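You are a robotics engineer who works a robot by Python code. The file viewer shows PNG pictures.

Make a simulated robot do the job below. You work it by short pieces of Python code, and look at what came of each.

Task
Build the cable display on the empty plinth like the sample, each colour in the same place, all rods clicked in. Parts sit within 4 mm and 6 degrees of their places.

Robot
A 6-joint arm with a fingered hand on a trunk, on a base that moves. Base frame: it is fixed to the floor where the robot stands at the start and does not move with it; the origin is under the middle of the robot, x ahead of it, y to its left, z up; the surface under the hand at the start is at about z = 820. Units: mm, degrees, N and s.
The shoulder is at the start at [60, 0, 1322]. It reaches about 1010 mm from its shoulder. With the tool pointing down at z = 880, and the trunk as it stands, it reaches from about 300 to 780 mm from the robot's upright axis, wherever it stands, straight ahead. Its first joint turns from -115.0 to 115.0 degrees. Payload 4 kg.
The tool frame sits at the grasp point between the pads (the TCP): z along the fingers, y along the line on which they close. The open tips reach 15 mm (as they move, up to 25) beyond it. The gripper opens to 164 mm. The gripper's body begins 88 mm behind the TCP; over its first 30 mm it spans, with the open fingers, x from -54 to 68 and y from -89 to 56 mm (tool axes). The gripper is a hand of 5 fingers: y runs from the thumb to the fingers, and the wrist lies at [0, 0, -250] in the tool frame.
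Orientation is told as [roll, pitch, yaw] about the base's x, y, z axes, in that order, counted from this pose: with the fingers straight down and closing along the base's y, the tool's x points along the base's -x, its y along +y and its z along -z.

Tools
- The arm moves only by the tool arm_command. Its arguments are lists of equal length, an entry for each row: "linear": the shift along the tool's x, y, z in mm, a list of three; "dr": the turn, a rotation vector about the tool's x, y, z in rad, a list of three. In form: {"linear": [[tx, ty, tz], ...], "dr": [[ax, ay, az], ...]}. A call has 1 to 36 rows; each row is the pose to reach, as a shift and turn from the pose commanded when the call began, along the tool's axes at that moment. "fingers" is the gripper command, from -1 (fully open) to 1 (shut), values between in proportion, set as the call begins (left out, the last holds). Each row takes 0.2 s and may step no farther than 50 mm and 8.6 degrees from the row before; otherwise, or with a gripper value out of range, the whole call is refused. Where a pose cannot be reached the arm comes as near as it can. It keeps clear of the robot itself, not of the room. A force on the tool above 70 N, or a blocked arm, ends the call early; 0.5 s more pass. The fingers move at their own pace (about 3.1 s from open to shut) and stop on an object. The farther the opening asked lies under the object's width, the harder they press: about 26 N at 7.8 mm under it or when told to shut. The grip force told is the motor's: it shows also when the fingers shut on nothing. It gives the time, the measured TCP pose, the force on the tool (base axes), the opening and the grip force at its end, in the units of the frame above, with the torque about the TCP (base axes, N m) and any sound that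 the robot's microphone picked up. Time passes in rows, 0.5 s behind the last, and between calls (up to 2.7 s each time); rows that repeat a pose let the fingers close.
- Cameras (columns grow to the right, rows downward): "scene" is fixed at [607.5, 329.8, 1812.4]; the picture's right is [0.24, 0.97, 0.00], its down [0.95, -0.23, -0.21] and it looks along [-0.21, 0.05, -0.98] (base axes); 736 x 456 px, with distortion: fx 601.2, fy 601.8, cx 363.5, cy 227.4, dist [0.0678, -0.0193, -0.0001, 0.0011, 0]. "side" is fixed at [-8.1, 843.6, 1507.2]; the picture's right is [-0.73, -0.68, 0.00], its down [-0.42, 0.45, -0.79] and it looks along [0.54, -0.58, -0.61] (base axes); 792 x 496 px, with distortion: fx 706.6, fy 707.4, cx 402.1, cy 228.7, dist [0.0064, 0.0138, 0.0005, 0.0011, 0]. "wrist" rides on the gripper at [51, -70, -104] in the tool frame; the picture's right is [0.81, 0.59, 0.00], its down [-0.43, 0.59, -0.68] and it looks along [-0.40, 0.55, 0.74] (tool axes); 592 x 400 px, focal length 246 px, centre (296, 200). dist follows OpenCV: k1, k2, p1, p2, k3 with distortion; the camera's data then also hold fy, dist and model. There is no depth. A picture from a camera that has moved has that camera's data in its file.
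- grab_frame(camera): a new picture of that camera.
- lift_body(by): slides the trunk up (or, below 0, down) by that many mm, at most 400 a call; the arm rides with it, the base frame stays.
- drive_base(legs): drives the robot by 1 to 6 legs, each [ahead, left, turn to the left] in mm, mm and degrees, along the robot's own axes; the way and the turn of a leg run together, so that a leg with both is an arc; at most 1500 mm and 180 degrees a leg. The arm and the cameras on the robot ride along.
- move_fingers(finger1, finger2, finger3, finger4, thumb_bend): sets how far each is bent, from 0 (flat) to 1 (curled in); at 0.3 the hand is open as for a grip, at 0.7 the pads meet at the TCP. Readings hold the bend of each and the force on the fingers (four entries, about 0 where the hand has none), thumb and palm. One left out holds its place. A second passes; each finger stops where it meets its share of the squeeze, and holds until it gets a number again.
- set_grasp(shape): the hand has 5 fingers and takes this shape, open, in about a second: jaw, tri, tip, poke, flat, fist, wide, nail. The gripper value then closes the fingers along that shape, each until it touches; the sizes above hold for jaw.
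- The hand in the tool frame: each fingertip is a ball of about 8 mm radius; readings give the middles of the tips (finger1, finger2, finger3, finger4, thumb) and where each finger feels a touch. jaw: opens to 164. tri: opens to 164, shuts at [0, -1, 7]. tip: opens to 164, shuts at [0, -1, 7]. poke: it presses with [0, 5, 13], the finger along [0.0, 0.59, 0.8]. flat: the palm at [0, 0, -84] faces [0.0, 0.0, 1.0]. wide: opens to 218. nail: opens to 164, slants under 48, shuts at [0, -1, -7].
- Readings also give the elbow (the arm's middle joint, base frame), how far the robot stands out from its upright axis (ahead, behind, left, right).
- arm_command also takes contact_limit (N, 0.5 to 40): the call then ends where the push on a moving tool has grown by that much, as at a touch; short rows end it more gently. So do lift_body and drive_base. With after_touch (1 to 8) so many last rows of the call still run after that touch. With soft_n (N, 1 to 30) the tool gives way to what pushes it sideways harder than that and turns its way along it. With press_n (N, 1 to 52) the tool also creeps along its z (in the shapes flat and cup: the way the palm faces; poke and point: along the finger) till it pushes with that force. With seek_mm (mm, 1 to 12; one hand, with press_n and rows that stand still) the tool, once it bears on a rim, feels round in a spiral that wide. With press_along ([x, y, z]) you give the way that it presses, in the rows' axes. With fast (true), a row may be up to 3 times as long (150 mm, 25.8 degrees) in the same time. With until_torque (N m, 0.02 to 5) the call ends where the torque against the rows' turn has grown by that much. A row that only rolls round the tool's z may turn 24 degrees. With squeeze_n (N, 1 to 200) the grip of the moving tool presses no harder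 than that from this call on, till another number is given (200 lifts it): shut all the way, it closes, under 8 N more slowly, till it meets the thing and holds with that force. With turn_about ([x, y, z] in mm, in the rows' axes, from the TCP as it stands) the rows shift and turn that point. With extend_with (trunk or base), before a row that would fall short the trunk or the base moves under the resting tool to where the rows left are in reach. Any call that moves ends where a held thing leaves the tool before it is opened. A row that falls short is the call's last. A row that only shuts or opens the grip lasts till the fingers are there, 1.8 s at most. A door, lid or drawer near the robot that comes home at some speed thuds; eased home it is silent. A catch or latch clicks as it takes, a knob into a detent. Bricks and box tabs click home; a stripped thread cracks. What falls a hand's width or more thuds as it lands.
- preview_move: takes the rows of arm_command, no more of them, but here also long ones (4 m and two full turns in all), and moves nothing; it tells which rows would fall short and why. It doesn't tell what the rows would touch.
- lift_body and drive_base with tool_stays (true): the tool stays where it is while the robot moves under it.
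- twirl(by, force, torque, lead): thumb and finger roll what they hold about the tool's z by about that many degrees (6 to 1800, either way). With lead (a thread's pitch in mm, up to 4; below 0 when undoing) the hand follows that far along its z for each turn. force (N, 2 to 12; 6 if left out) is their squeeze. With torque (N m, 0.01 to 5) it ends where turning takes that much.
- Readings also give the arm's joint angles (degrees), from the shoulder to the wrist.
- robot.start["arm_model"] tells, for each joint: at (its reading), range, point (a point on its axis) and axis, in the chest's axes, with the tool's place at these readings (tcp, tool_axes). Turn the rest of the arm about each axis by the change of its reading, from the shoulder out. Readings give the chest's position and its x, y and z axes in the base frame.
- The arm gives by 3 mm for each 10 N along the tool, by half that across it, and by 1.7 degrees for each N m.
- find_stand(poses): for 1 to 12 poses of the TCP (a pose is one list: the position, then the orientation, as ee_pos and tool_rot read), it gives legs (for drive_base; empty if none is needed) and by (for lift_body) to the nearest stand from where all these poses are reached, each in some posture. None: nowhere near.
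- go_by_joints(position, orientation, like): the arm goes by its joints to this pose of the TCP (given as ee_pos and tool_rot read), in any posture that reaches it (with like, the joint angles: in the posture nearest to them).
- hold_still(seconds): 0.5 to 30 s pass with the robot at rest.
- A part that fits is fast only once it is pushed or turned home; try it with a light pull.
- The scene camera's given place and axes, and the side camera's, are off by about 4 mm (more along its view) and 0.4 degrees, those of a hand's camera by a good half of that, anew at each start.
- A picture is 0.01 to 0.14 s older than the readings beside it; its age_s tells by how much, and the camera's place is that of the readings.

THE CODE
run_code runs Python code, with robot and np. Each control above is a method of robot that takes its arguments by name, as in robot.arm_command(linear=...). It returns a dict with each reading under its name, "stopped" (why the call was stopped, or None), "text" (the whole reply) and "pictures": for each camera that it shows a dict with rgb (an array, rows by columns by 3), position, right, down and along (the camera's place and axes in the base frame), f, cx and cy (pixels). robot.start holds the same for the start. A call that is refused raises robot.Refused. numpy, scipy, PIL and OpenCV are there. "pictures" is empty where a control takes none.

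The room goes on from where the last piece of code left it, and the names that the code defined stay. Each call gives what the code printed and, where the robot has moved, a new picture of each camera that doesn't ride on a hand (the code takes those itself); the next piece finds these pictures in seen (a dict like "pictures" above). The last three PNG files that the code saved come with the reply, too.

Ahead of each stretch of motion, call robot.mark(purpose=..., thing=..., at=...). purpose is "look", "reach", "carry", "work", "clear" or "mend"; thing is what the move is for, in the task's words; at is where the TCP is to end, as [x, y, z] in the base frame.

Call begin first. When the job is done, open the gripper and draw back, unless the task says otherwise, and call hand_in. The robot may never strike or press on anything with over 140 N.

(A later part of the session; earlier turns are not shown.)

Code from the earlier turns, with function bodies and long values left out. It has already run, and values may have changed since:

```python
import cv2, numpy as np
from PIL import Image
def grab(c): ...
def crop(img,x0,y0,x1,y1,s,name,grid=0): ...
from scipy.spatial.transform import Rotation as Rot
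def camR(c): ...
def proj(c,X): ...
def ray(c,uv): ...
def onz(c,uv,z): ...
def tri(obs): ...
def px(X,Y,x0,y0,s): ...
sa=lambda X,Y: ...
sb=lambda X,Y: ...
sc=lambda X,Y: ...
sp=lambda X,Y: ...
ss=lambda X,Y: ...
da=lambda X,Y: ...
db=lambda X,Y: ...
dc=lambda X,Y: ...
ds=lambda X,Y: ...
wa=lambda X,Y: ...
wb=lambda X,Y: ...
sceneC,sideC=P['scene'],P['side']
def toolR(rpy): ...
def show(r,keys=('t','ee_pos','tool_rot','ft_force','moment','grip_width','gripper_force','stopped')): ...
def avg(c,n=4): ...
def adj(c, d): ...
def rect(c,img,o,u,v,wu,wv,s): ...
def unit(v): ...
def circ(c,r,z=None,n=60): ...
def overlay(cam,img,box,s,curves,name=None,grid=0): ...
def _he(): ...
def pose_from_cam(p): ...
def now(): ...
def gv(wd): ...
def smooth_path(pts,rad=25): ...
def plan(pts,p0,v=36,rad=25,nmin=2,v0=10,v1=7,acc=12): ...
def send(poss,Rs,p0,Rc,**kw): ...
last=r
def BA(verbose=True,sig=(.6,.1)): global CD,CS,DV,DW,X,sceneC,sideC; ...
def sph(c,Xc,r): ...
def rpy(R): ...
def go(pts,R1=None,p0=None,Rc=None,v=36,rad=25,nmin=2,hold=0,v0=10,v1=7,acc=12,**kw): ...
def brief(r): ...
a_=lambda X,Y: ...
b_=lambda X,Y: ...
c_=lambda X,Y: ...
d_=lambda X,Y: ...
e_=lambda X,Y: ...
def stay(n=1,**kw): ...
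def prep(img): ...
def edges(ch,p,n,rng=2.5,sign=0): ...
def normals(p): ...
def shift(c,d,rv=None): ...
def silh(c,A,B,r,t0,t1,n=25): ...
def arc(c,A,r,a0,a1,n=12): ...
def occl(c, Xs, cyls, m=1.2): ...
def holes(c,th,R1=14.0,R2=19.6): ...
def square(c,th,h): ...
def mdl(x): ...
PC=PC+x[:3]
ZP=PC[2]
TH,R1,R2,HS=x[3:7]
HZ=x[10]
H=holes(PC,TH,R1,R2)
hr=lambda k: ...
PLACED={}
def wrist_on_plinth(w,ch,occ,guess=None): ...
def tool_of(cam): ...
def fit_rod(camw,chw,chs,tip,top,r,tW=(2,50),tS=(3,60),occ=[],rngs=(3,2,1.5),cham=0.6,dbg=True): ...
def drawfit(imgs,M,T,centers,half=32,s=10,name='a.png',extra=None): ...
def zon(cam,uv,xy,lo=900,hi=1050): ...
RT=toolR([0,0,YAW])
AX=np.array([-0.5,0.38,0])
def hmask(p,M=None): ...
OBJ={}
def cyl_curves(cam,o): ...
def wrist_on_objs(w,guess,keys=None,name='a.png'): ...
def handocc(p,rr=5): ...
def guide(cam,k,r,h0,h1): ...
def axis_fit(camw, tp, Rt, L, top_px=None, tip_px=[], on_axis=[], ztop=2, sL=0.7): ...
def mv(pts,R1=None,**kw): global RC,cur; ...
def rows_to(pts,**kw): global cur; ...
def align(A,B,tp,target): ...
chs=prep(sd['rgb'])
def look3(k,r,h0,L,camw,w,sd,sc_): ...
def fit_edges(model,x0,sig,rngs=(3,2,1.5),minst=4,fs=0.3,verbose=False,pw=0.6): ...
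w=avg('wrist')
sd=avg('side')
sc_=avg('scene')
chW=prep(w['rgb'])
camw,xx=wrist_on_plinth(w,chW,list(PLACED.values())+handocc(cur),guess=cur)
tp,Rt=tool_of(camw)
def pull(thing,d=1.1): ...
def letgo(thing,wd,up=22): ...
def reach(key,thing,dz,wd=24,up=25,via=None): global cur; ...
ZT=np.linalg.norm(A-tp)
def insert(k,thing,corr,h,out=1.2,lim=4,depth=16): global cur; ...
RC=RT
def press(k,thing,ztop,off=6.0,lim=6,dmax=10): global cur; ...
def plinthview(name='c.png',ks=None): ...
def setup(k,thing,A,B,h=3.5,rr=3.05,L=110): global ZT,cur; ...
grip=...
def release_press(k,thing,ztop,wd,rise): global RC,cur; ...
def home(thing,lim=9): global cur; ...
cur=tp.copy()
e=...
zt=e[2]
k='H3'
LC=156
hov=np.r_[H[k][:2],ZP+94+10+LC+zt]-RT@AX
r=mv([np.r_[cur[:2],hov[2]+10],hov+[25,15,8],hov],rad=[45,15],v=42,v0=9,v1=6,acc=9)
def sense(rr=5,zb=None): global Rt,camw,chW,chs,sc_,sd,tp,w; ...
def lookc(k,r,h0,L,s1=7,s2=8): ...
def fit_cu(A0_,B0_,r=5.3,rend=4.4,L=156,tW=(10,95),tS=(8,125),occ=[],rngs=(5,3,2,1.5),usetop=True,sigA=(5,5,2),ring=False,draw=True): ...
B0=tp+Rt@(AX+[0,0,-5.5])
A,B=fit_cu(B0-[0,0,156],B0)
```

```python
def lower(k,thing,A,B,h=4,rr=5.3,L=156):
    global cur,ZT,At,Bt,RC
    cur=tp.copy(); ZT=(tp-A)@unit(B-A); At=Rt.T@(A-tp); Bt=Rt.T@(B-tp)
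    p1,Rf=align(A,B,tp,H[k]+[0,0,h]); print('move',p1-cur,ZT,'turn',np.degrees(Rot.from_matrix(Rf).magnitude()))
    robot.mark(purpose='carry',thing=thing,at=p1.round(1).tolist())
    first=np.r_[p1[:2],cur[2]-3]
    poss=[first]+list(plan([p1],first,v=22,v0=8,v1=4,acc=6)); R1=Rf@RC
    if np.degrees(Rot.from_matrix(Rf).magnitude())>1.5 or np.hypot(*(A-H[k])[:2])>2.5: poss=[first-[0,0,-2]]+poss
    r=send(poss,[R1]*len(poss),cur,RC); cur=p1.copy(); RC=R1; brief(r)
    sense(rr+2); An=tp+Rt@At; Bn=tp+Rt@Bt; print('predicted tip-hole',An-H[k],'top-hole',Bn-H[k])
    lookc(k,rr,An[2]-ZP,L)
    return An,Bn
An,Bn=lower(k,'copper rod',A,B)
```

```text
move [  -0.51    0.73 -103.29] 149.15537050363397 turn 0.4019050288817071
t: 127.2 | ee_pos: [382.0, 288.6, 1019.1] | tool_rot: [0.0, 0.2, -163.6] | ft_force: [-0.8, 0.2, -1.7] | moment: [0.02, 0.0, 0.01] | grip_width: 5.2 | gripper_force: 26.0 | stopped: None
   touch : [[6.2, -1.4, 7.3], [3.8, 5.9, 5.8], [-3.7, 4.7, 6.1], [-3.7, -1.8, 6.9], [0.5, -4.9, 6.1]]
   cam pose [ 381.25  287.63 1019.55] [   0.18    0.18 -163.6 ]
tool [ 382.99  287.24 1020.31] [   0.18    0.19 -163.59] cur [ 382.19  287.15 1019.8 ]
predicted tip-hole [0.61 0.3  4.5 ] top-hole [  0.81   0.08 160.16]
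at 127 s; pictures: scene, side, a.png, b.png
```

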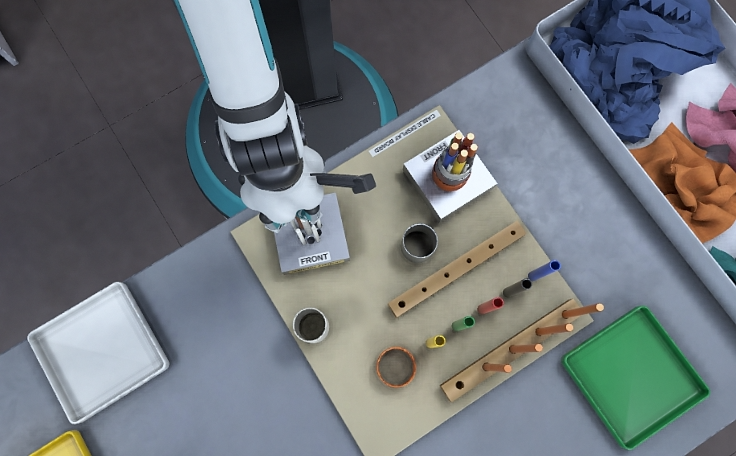

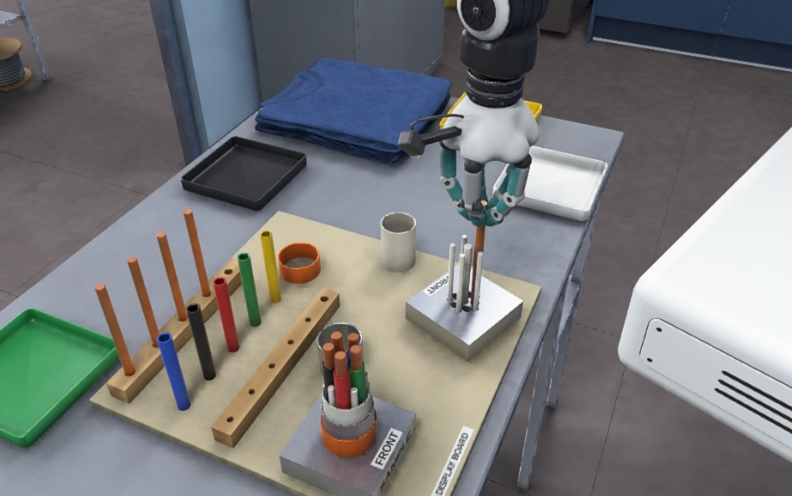

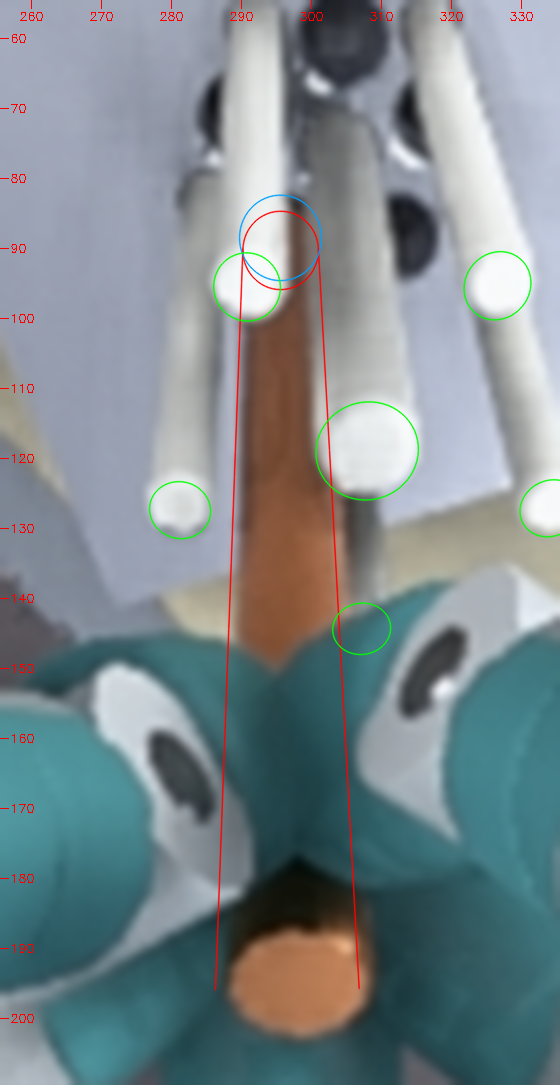

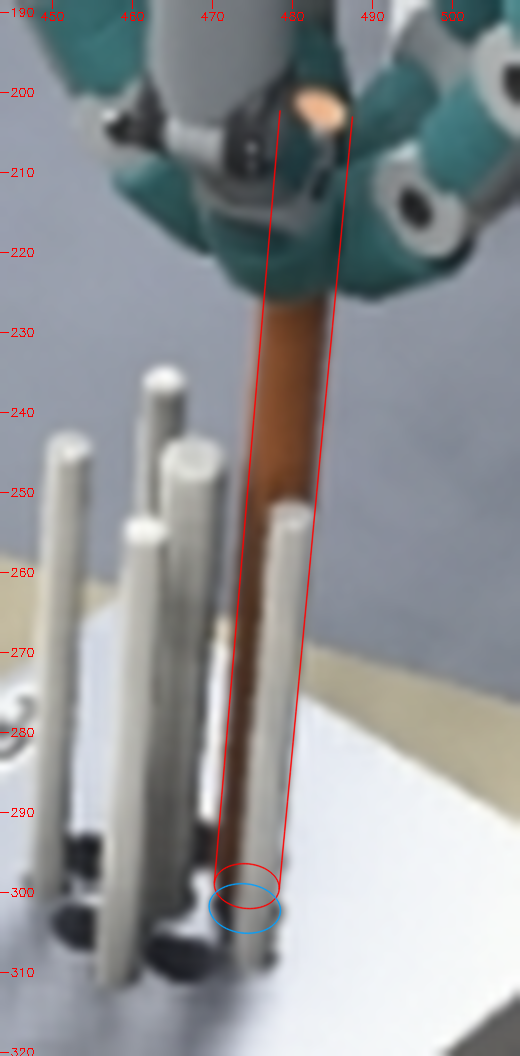

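```python
def insert(k,thing,corr,h,out=0,lim=9,depth=16,extra=5.5,rr=7):
    global cur
    cur=tp.copy(); o=unit(H[k]-PC)*out
    t=cur+np.r_[corr,0]
    ds=[1]+list(np.arange(3,h+depth+extra,2.0))
    pts=[t+[0,0,-d]+o*np.clip((d-h-5)/4,0,1) for d in ds]
    robot.mark(purpose='work',thing=thing,at=(t+[0,0,-h-depth]).round(1).tolist())
    z0=cur[2]; r=rows_to(pts,contact_limit=lim); brief(r); print(r['finger forces'])
    sense(rr); print('went down',z0-tp[2],'of',h+depth); cur=tp.copy()
    return r
r=insert(k,'copper rod',-(An-H[k])[:2],An[2]-ZP)
lookc(k,5.3,0,140)
if 'snap' in str(r.get('heard')): r=pull('copper rod',1.1+max(r['ft_force'][2],-1)*0.3)
```

```text
STOPPED stopped in row 13: the force on the tool changed by as much as was asked; the commanded pose now lies on the row's line, as far along as the tool got
t: 130.3 | ee_pos: [380.6, 287.3, 998.3] | tool_rot: [0.0, 0.2, -163.6] | ft_force: [-0.5, -1.8, 0.1] | moment: [-0.01, 0.03, -0.04] | grip_width: 5.7 | gripper_force: 26.2 | stopped: stopped in row 13: the force on the tool changed by as much as was asked; the commanded pose now lies on the row's line, as far along as the tool got
   touch : [[5.8, -2.7, 5.8], [4.2, 5.2, 6.0], [-3.8, 5.1, 6.2], [-4.5, -1.8, 7.4], [0.3, -4.3, 6.0]]
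   heard : snap
   stopped in row 13 : the force on the tool changed by as much as was asked; the commanded pose now lies on the row's line, as far along as the tool got
   cam pose [381.59 286.71 999.6 ] [   0.19    0.38 -163.6 ]
[27.8, 24.4, 27.2, 24.6, 23.4, 0.1]
tool [381.92 286.83 999.93] [   0.19    0.38 -163.59] cur [382.38 286.94 999.68]
went down 20.38169305650979 of 20.503028164058264
PULL force 0.1 -> [1.0, -0.9, -2.8] None None
at 131 s; pictures: scene, side, a.png, b.png
```

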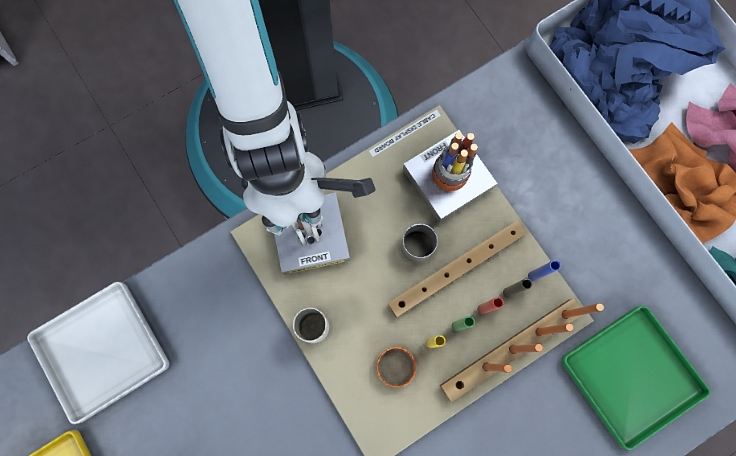

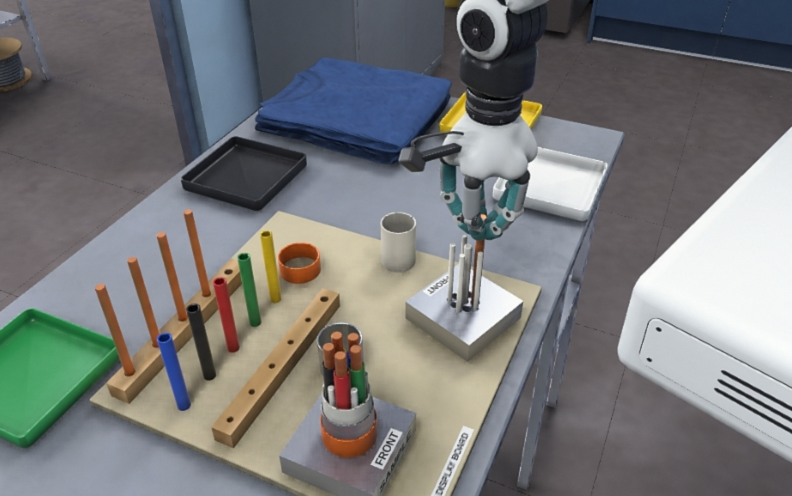

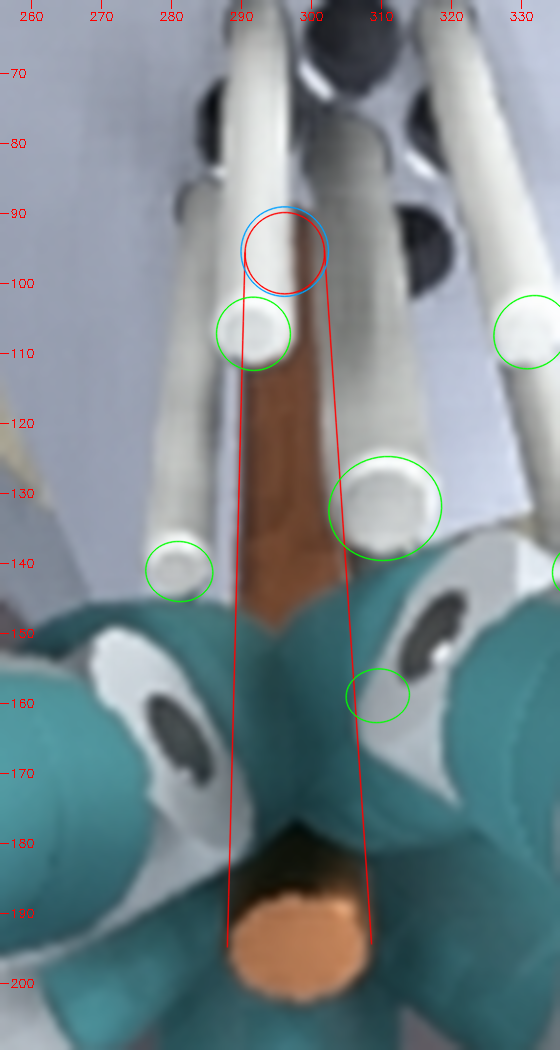

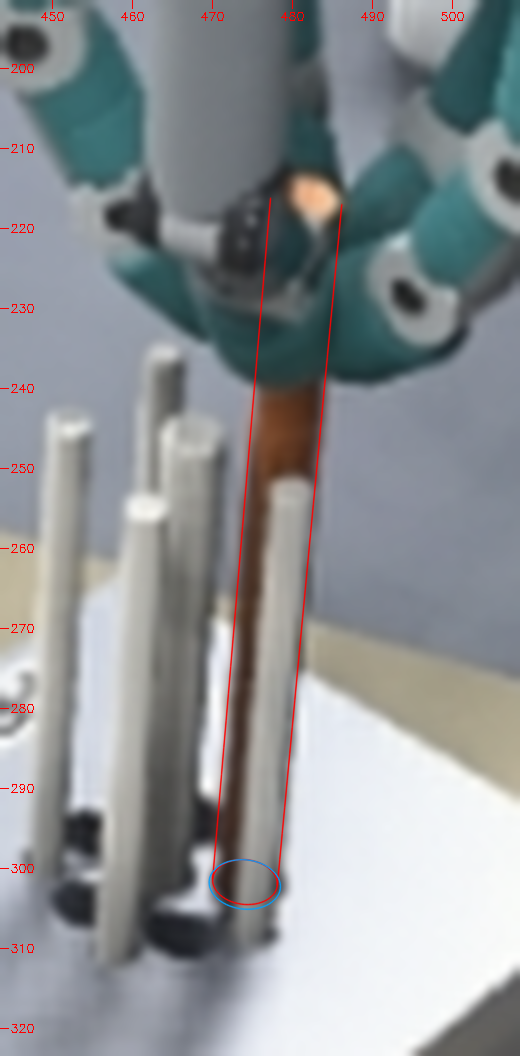

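```python
def opengrip(thing,wd,relax=0.0):
    robot.mark(purpose='clear',thing=thing,at=cur.round(1).tolist())
    r=stay(1,fingers=gv(wd)); print('OPEN',r['grip_width'],r['ft_force'],r.get('heard'),r.get('touch')); return r
def fetch_cu(key,k,ztop,htip):
    global zt
    g=OBJ[key]['B']
    e=reach(key,'copper rod',ztop,wd=28,via=[np.r_[cur[:2],1050],g+[-8,-5,58]])
    if last.get('heard'): print('HEARD',last['heard']); return
    plinthview('d.png')
    r=grip('copper rod',e,ztop,1,200); zt=ztop-2.3
    assert min(r['finger forces'][:5])>2
    hov=np.r_[H[k][:2],ZP+htip+LC+zt]-RT@AX
    robot.mark(purpose='carry',thing='copper rod',at=hov.round(1).tolist())
    d=unit(np.r_[cur[:2]-hov[:2],0])
    r=mv([np.r_[cur[:2],max(1135,hov[2]-25)],hov+d*60+[0,0,10],hov],rad=[45,30],v=42,v0=9,v1=6,acc=9); brief(r); print(r['fingertips'],r['finger forces'])
    OBJ.pop(key); sense(8,ZP+htip); lookc(k,5.3,htip,LC)
opengrip('copper rod',28)
PLACED[k]=(H[k][0],H[k][1],ZP,ZP+140,5.25); OBJ.pop('cu0')
k='H0'; fetch_cu('cu1',k,2.8,104)
B0=tp+Rt@(AX+[0,0,zt]); A,B=fit_cu(B0-[0,0,156],B0,occ=list(PLACED.values()))
```

```text
OPEN 28.0 [-0.1, -0.1, -0.5] None None
t: 136.1 | ee_pos: [662.8, 516.0, 996.0] | tool_rot: [-0.2, 0.2, -163.7] | ft_force: [-0.5, -0.6, 0.6] | moment: [0.01, 0.04, 0.0] | grip_width: 27.6 | gripper_force: 0.0 | stopped: None
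   cam pose [665.06 514.93 997.47] [  -0.04    0.2  -163.61]
rms 0.353
tool [664.62 515.91 996.4 ] [  -0.1     0.22 -163.53] cur [665.14 514.37 996.12] top in tool [0.05 1.63 3.07]
GRIP 7.2 25.9 [24.2, 23.9, 24.7, 25.2, 24.0, 0.0] [[9.7, -3.2, 5.1], [6.9, 9.0, 6.0], [-6.4, 7.8, 6.4], [-8.7, -2.9, 6.1], [0.2, -9.4, 5.1]] [0.0, -0.9, 0.4] [[6.5, -0.8, 5.4], [3.4, 6.1, 5.2], [-2.7, 5.0, 6.4], [-4.3, -0.8, 5.8], [0.3, -5.0, 5.4]]
t: 142.0 | ee_pos: [407.2, 295.7, 1125.6] | tool_rot: [-0.3, 0.2, -163.7] | ft_force: [0.2, -0.1, -0.9] | moment: [0.0, 0.03, 0.01] | grip_width: 7.2 | gripper_force: 26.4 | stopped: None
   touch : [[6.1, -1.2, 6.1], [4.2, 5.7, 5.8], [-3.2, 4.9, 6.1], [-4.9, -1.4, 6.3], [0.7, -5.4, 5.1]]
   cam pose [ 409.19  293.92 1125.86] [  -0.09    0.27 -163.58]
[[9.1, -1.6, 6.0], [6.9, 9.0, 6.0], [-6.4, 7.8, 6.4], [-8.7, -2.9, 6.1], [0.2, -9.4, 5.1]] [23.9, 24.3, 24.8, 24.5, 23.4, 0.0]
tool [ 409.77  294.39 1126.17] [  -0.08    0.27 -163.57] cur [ 408.96  295.1  1127.15]
rms 0.141
tip-hole [  0.5    1.11 103.54] top-hole [  1.66  -0.67 259.18] r 5.25 L 155.65 tip in tool [ -1.01  -1.22 155.99] top in tool [0.33 0.58 0.35]
at 142 s; pictures: scene, side, a.png, b.png, c.png
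```

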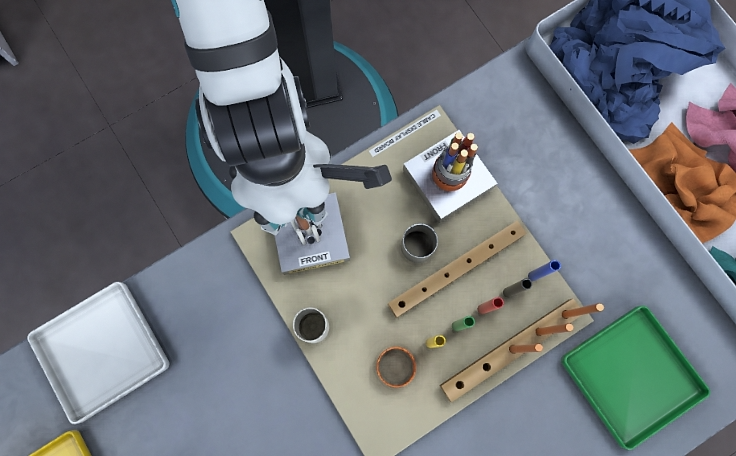

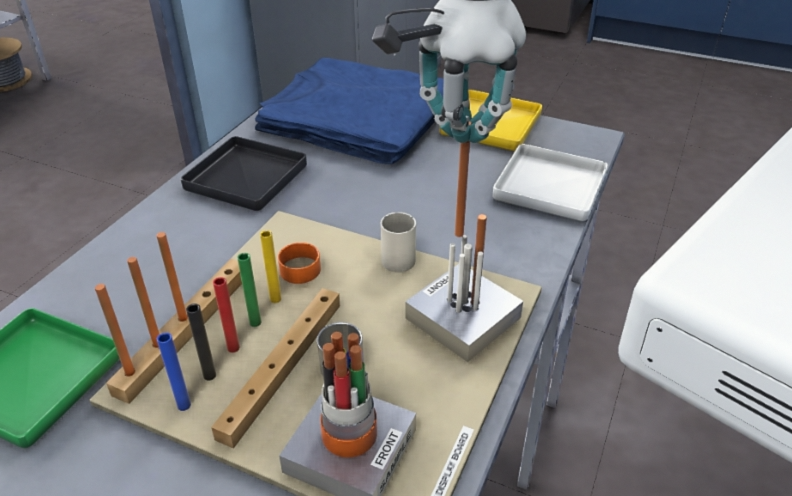

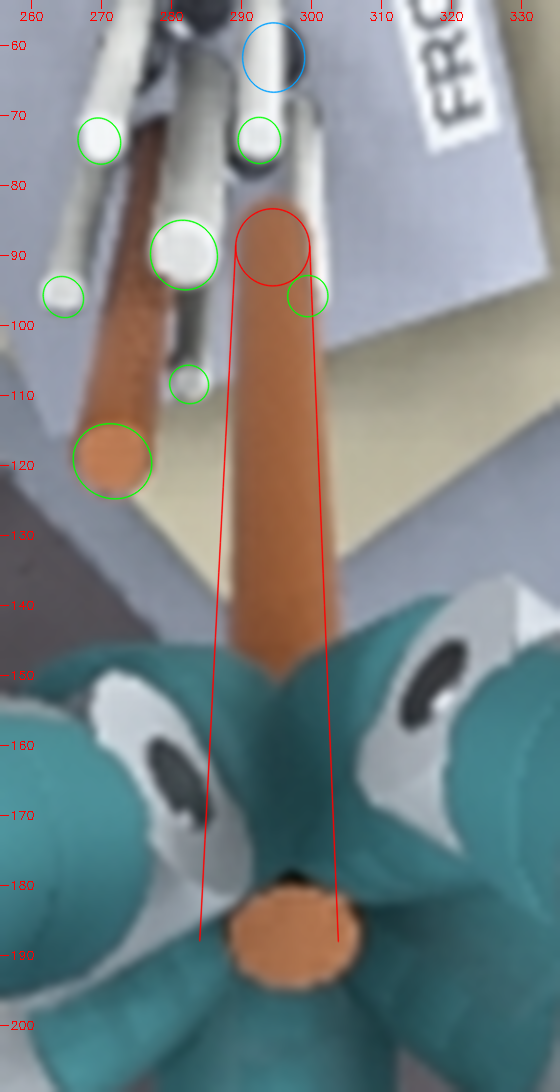

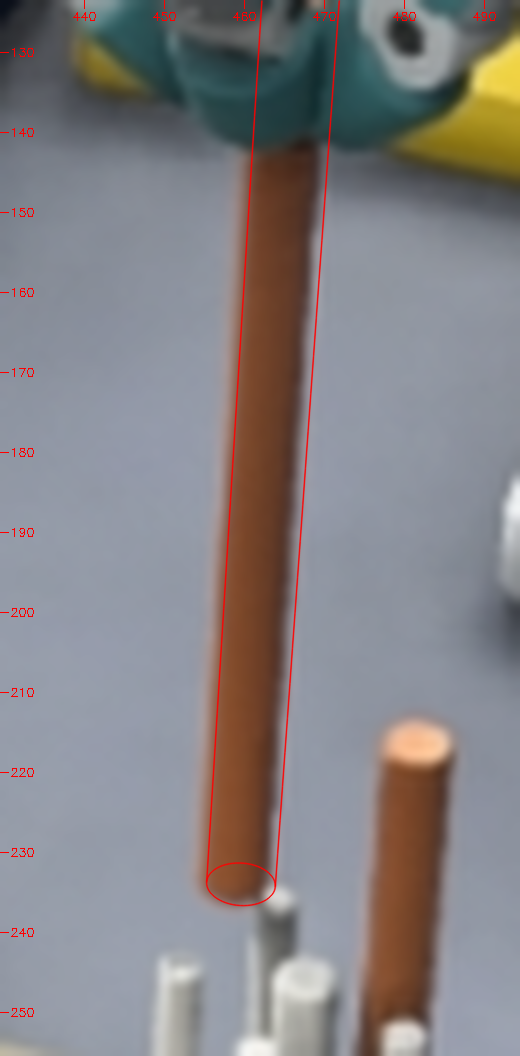

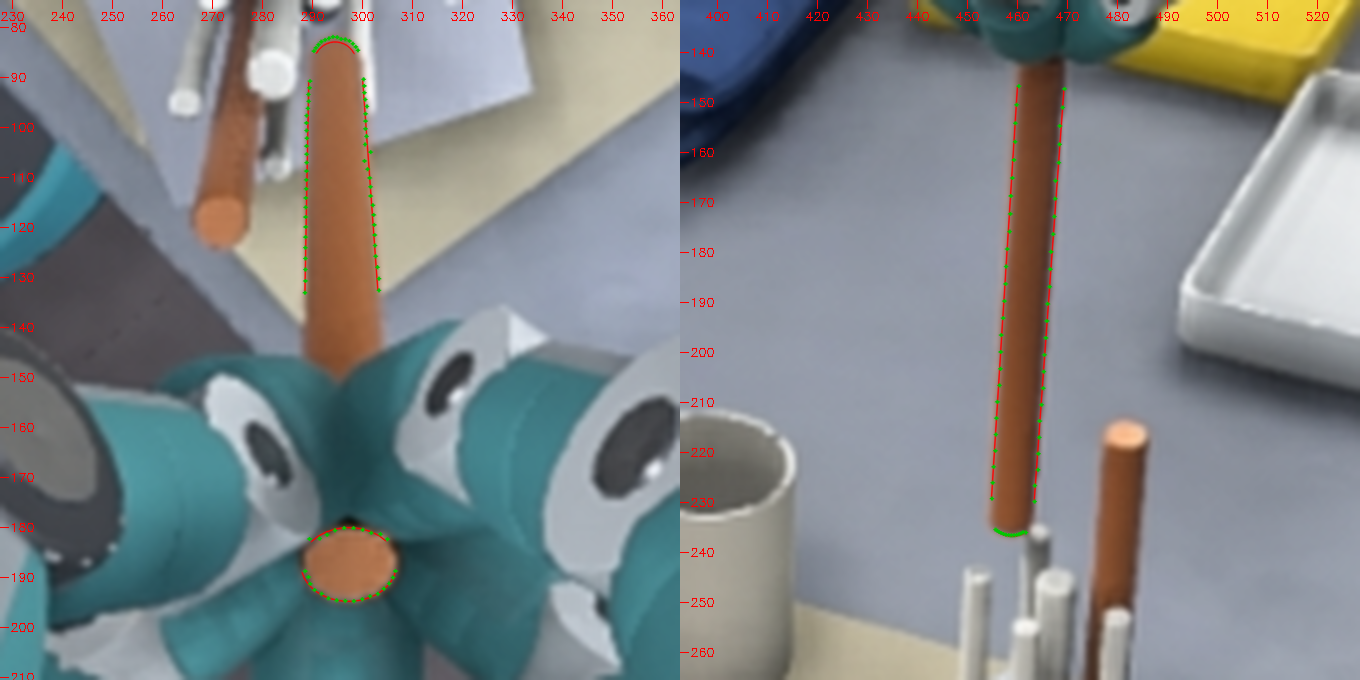

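```python
An,Bn=lower(k,'copper rod',A,B)
if np.hypot(*(An-H[k])[:2])<2:
    r=insert(k,'copper rod',-(An-H[k])[:2],An[2]-ZP,out=0.5,lim=8)
    lookc(k,5.3,0,140)
    if 'snap' in str(r.get('heard')): r=pull('copper rod',1.3+max(r['ft_force'][2],-1)*0.3)
```

```text
move [ -1.66   0.67 -99.53] 155.99187625624126 turn 0.7806811430651128
t: 144.1 | ee_pos: [408.1, 296.1, 1025.6] | tool_rot: [0.4, 0.3, -163.7] | ft_force: [0.5, -0.3, -1.3] | moment: [0.01, -0.01, 0.01] | grip_width: 7.2 | gripper_force: 26.0 | stopped: None
   touch : [[6.4, -1.4, 5.3], [3.6, 5.8, 6.7], [-2.4, 5.0, 6.4], [-4.5, -1.2, 6.3], [1.1, -4.9, 4.8]]
   cam pose [ 409.35  294.97 1026.2 ] [   0.48    0.43 -163.66]
tool [ 408.87  295.02 1027.57] [   0.48    0.43 -163.64] cur [ 408.11  295.06 1026.64]
predicted tip-hole [0.47 0.41 4.93] top-hole [  0.76  -0.04 160.58]
STOPPED stopped in row 12: the force on the tool changed by as much as was asked; the commanded pose now lies on the row's line, as far along as the tool got
t: 147.1 | ee_pos: [407.8, 296.0, 1006.5] | tool_rot: [0.4, 0.2, -163.7] | ft_force: [1.9, 1.5, -0.3] | moment: [-0.02, 0.06, -0.04] | grip_width: 7.3 | gripper_force: 25.9 | stopped: stopped in row 12: the force on the tool changed by as much as was asked; the commanded pose now lies on the row's line, as far along as the tool got
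   touch : [[6.0, -0.8, 6.4], [4.3, 6.1, 5.8], [-2.9, 4.6, 5.8], [-5.8, -1.6, 5.5], [0.7, -5.1, 5.9]]
   stopped in row 12 : the force on the tool changed by as much as was asked; the commanded pose now lies on the row's line, as far along as the tool got
   cam pose [ 408.51  296.38 1008.11] [   0.51    0.35 -163.67]
[24.9, 26.2, 25.4, 28.4, 22.8, 0.1]
tool [ 409.87  295.21 1008.42] [   0.51    0.36 -163.65] cur [ 408.91  294.6  1008.07]
went down 19.15807114294398 of 20.931500060375015
at 147 s; pictures: scene, side, a.png, b.png
```

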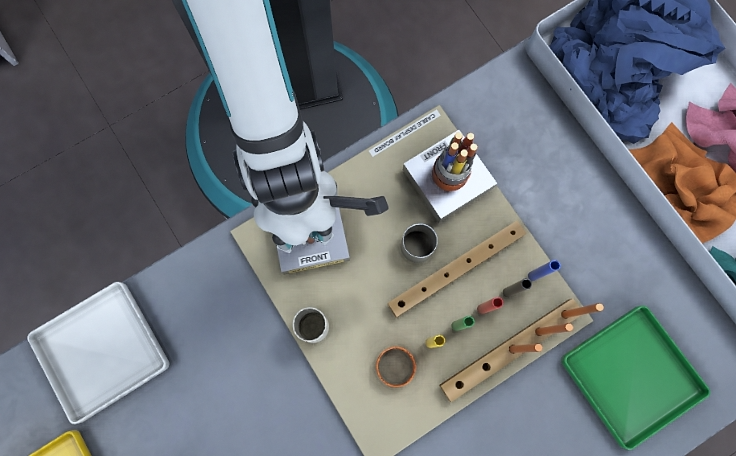

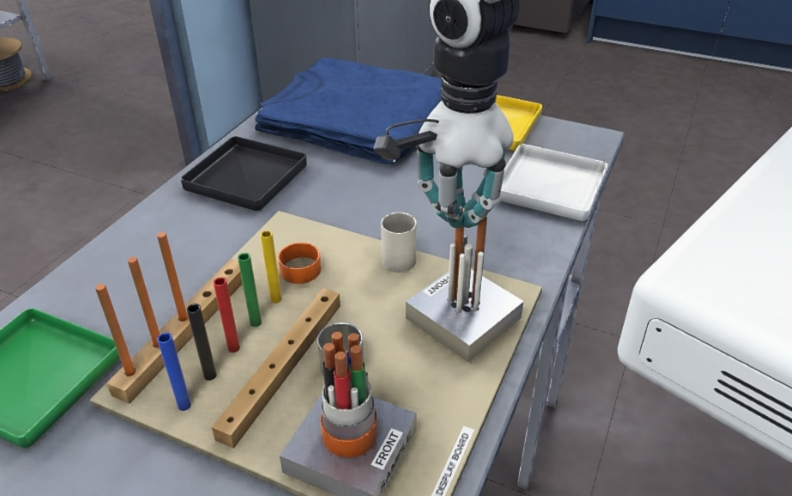

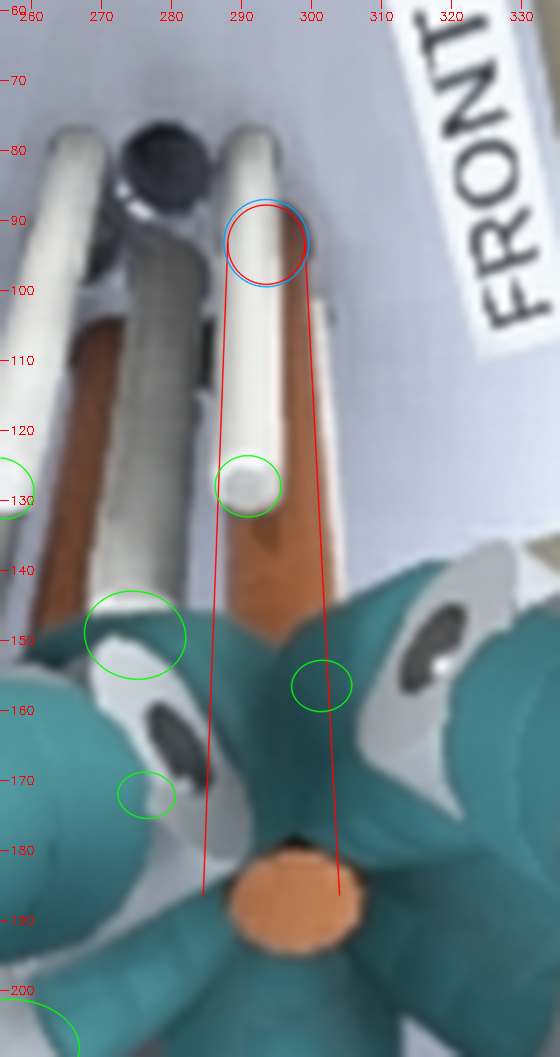

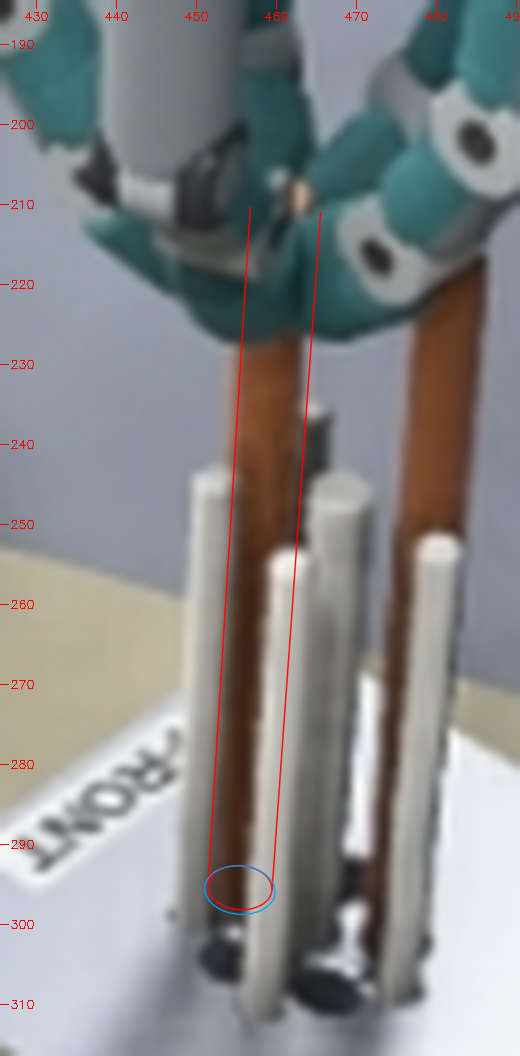

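```python
def release_press(k,thing,ztop,wd=14,off=5.0,lim=9):
    global cur,RC
    ax=np.r_[(H[k]-RT@AX)[:2],0]; o=unit(H[k]-PC)
    robot.mark(purpose='work',thing=thing,at=(ax+o*off+[0,0,ztop+17]).round(1).tolist())
    z1=max(ztop+18,cur[2]+2); dz=z1-cur[2]
    pts=[cur,cur,cur+[0,0,dz*.35],np.r_[ax[:2],z1],ax+o*off+[0,0,ztop+22]]; rv=Rot.from_matrix(RC.T@RT).as_rotvec()
    r=send(pts,[RC@Rot.from_rotvec(rv*f).as_matrix() for f in (0,0,0.2,.7,1)],cur,RC,fingers=gv(wd),squeeze_n=200); cur=pts[-1].copy(); RC=RT; brief(r)
    sense(7); cur=tp.copy(); lookc(k,5.3,0,140)
def press2(k,thing,ztop,off=5.0,lim=9):
    global cur
    t=np.r_[(H[k]+unit(H[k]-PC)*off-RT@AX)[:2],cur[2]]
    pts=[t]+[t+[0,0,-d] for d in np.arange(1.5,cur[2]-ztop-9,1.5)]
    r=rows_to(pts,contact_limit=lim,fingers=1); brief(r); print(r['fingertips'])
    sense(7); cur=tp.copy(); print('tool over seated top',tp[2]-ztop); lookc(k,5.3,0,140)
    return r
release_press(k,'copper rod',ZP+140)
```

```text
t: 149.2 | ee_pos: [411.8, 294.7, 1027.1] | tool_rot: [-0.3, 0.0, -163.7] | ft_force: [-0.8, -0.3, 0.0] | moment: [0.01, 0.02, -0.02] | grip_width: 13.4 | gripper_force: 0.1 | stopped: None
   cam pose [ 412.55  294.21 1026.91] [  -0.17    0.09 -163.64]
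tool [ 413.8   294.8  1028.06] [  -0.17    0.09 -163.62] cur [ 413.96  294.97 1028.65]
at 149 s; pictures: scene, side, a.png, b.png
```

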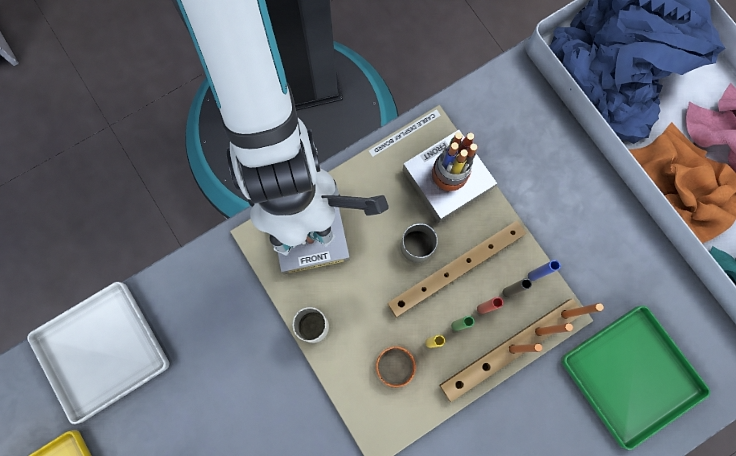

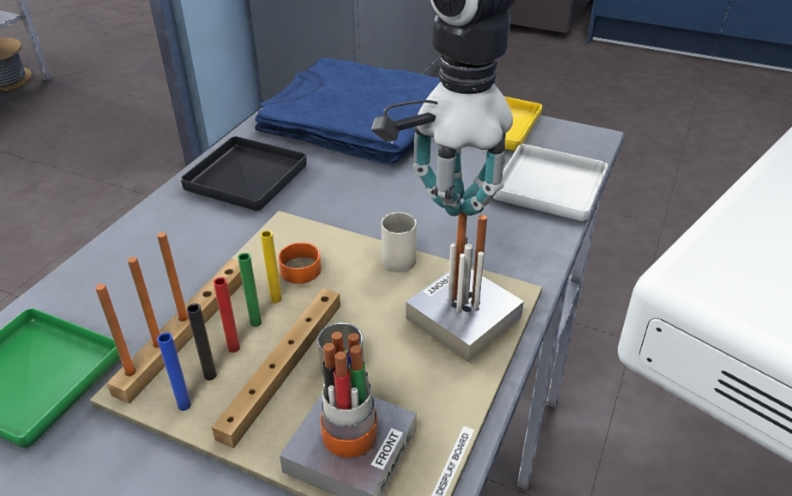

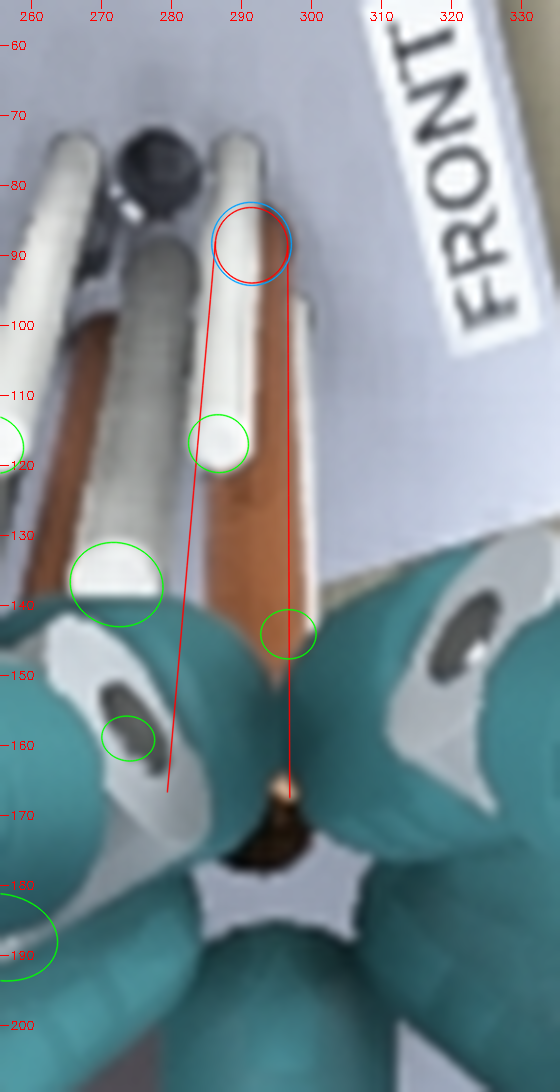

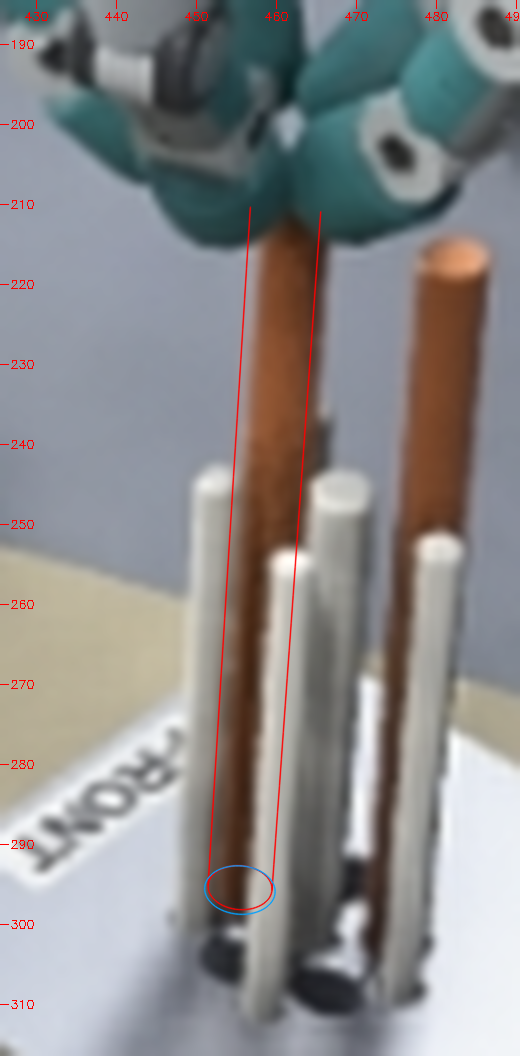

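```python
r=press2(k,'copper rod',ZP+140,off=4.0)
```

```text
STOPPED stopped in row 7: the force on the tool changed by as much as was asked; the commanded pose now lies on the row's line, as far along as the tool got
t: 151.6 | ee_pos: [409.8, 295.7, 1024.4] | tool_rot: [-0.3, 0.0, -163.7] | ft_force: [-1.1, -0.3, 2.0] | moment: [0.01, 0.04, 0.0] | grip_width: 0.0 | gripper_force: 26.0 | stopped: stopped in row 7: the force on the tool changed by as much as was asked; the commanded pose now lies on the row's line, as far along as the tool got
   heard : snap
   stopped in row 7 : the force on the tool changed by as much as was asked; the commanded pose now lies on the row's line, as far along as the tool got
   cam pose [ 409.69  296.82 1025.32] [  -0.25    0.09 -163.59]
[[7.5, -2.4, 9.6], [4.7, 7.2, 10.3], [-3.6, 6.9, 10.4], [-7.8, -1.8, 10.7], [0.1, -8.9, 6.5]]
tool [ 411.98  294.77 1026.05] [  -0.25    0.09 -163.58] cur [ 412.96  295.   1025.55]
tool over seated top 19.404045915019992
at 152 s; pictures: scene, side, a.png, b.png
```

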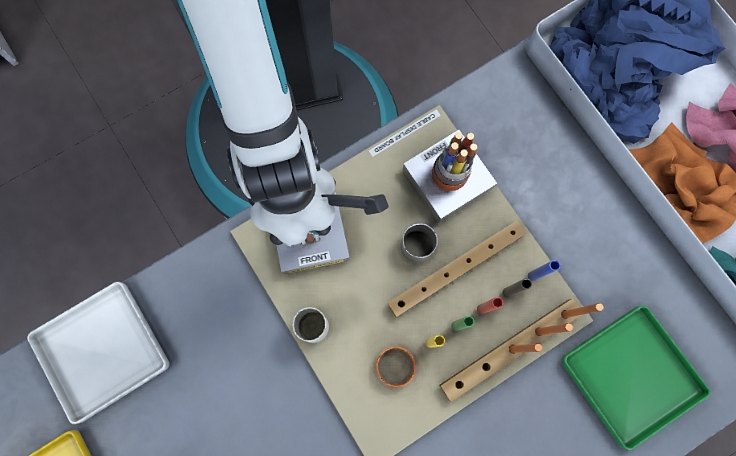

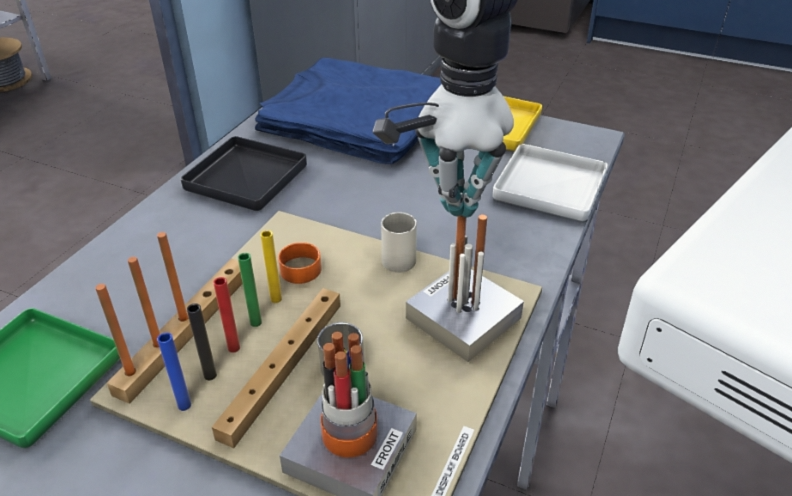

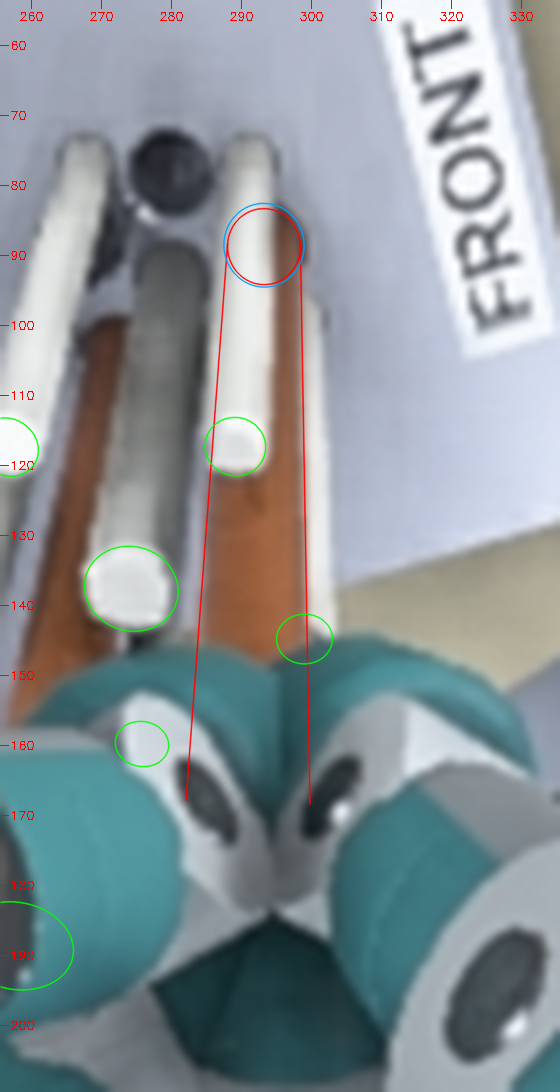

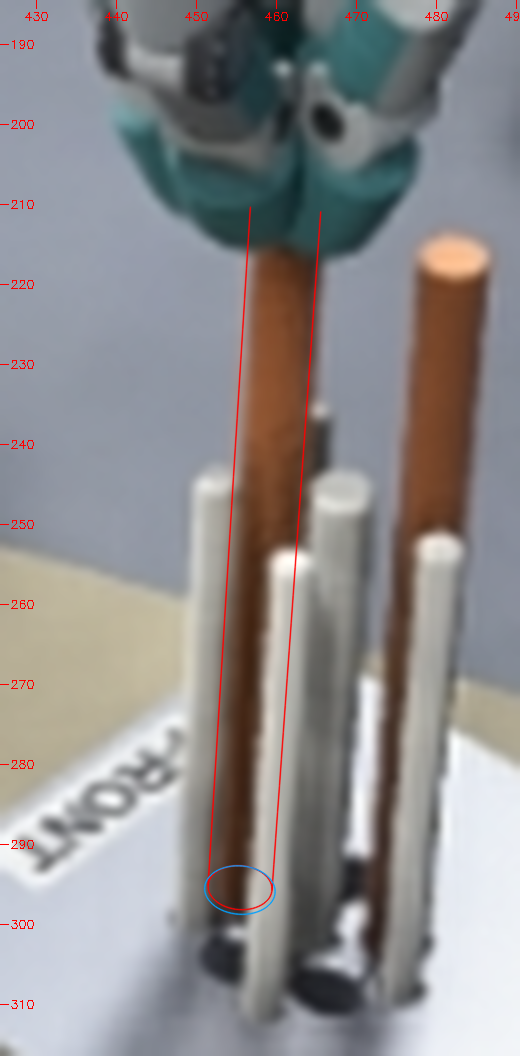

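```python
def wrist_on_plinth(w,ch,occ,guess=None):
    c0=adj(w,DW)
    if guess is not None: c0=shift(c0,guess-pose_from_cam(w)[0])
    def mdl(x):
        cam=shift(c0,x[:3],x[3:6]); out=[]
        for e in square(PC,TH,HS):
            p=proj(cam,e); out.append((ch,p,occl(cam,e,occ)*hmask(p)))
        for k,h in H.items():
            if k in PLACED: continue
            e=circ(h+[0,0,HZ],hr(k),n=24); out.append((ch,proj(cam,e),occl(cam,e,occ)))
        for k,o in PLACED.items():
            if o[4]>6: continue
            oc=[q for q in occ if q is not o]; T_=np.array([o[0],o[1],o[3]])
            white=o[3]<ZP+100
            e=circ(T_-[0,0,.4*white],o[4]-.1*white,n=20); p=proj(cam,e); out.append((ch,p,occl(cam,e,oc)*hmask(p)*(p[:,1]<140)*.6))
        return out
    x,T=fit_edges(mdl,np.zeros(6),[2,2,2,.05,.05,.05],rngs=(3,2,1.2))
    return shift(c0,x[:3],x[3:6]),x
PLACED[k]=(H[k][0],H[k][1],ZP,ZP+140,5.25)
k='H4'; fetch_cu('cu2',k,3.2,150)
B0=tp+Rt@(AX+[0,0,zt]); A,B=fit_cu(B0-[0,0,156],B0,occ=list(PLACED.values()))
Image.open('d.png').save('d.png')
```

```text
t: 154.7 | ee_pos: [647.4, 561.8, 994.8] | tool_rot: [-0.3, 0.0, -163.7] | ft_force: [-0.4, -0.1, 0.5] | moment: [-0.03, 0.01, -0.01] | grip_width: 28.4 | gripper_force: 0.0 | stopped: None
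   cam pose [649.25 560.73 996.1 ] [  -0.07    0.13 -163.58]
rms 0.335
tool [648.24 562.09 994.76] [  -0.11    0.16 -163.5 ] cur [649.03 561.8  996.49] top in tool [0.67 0.5  1.47]
GRIP 5.7 26.1 [26.4, 26.5, 24.5, 25.5, 25.6, 0.1] [[9.2, -3.7, 6.3], [6.1, 8.1, 5.9], [-6.7, 8.5, 6.5], [-9.8, -2.7, 5.0], [0.1, -9.6, 5.8]] [0.5, 0.4, 1.0] [[4.9, -0.7, 6.4], [2.0, 4.7, 6.9], [-4.1, 5.7, 5.4], [-6.3, -2.0, 6.4], [-0.3, -6.0, 6.1]]
t: 160.7 | ee_pos: [397.5, 281.7, 1172.9] | tool_rot: [-0.2, 0.2, -163.7] | ft_force: [0.7, 0.1, -1.3] | moment: [0.01, -0.02, 0.02] | grip_width: 5.8 | gripper_force: 25.6 | stopped: None
   touch : [[5.2, -1.3, 5.9], [3.4, 4.8, 7.5], [-3.8, 5.6, 5.4], [-6.1, -2.2, 6.5], [-0.6, -5.1, 5.9]]
   cam pose [ 398.45  282.13 1173.9 ] [  -0.14    0.16 -163.52]
[[9.2, -3.7, 6.3], [6.1, 8.1, 5.9], [-6.7, 8.5, 6.5], [-9.8, -2.7, 5.0], [-0.1, -9.5, 5.4]] [27.4, 27.3, 24.6, 25.3, 25.2, 0.1]
tool [ 400.05  281.73 1173.8 ] [  -0.15    0.2  -163.51] cur [ 398.97  282.06 1173.55]
rms 0.141
tip-hole [ -1.15   0.92 148.29] top-hole [  0.48  -0.58 304.08] r 5.25 L 155.8 tip in tool [ -2.83  -1.04 158.85] top in tool [-1.16  0.46  3.07]
at 161 s; pictures: scene, side, b.png, c.png, d.png
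```

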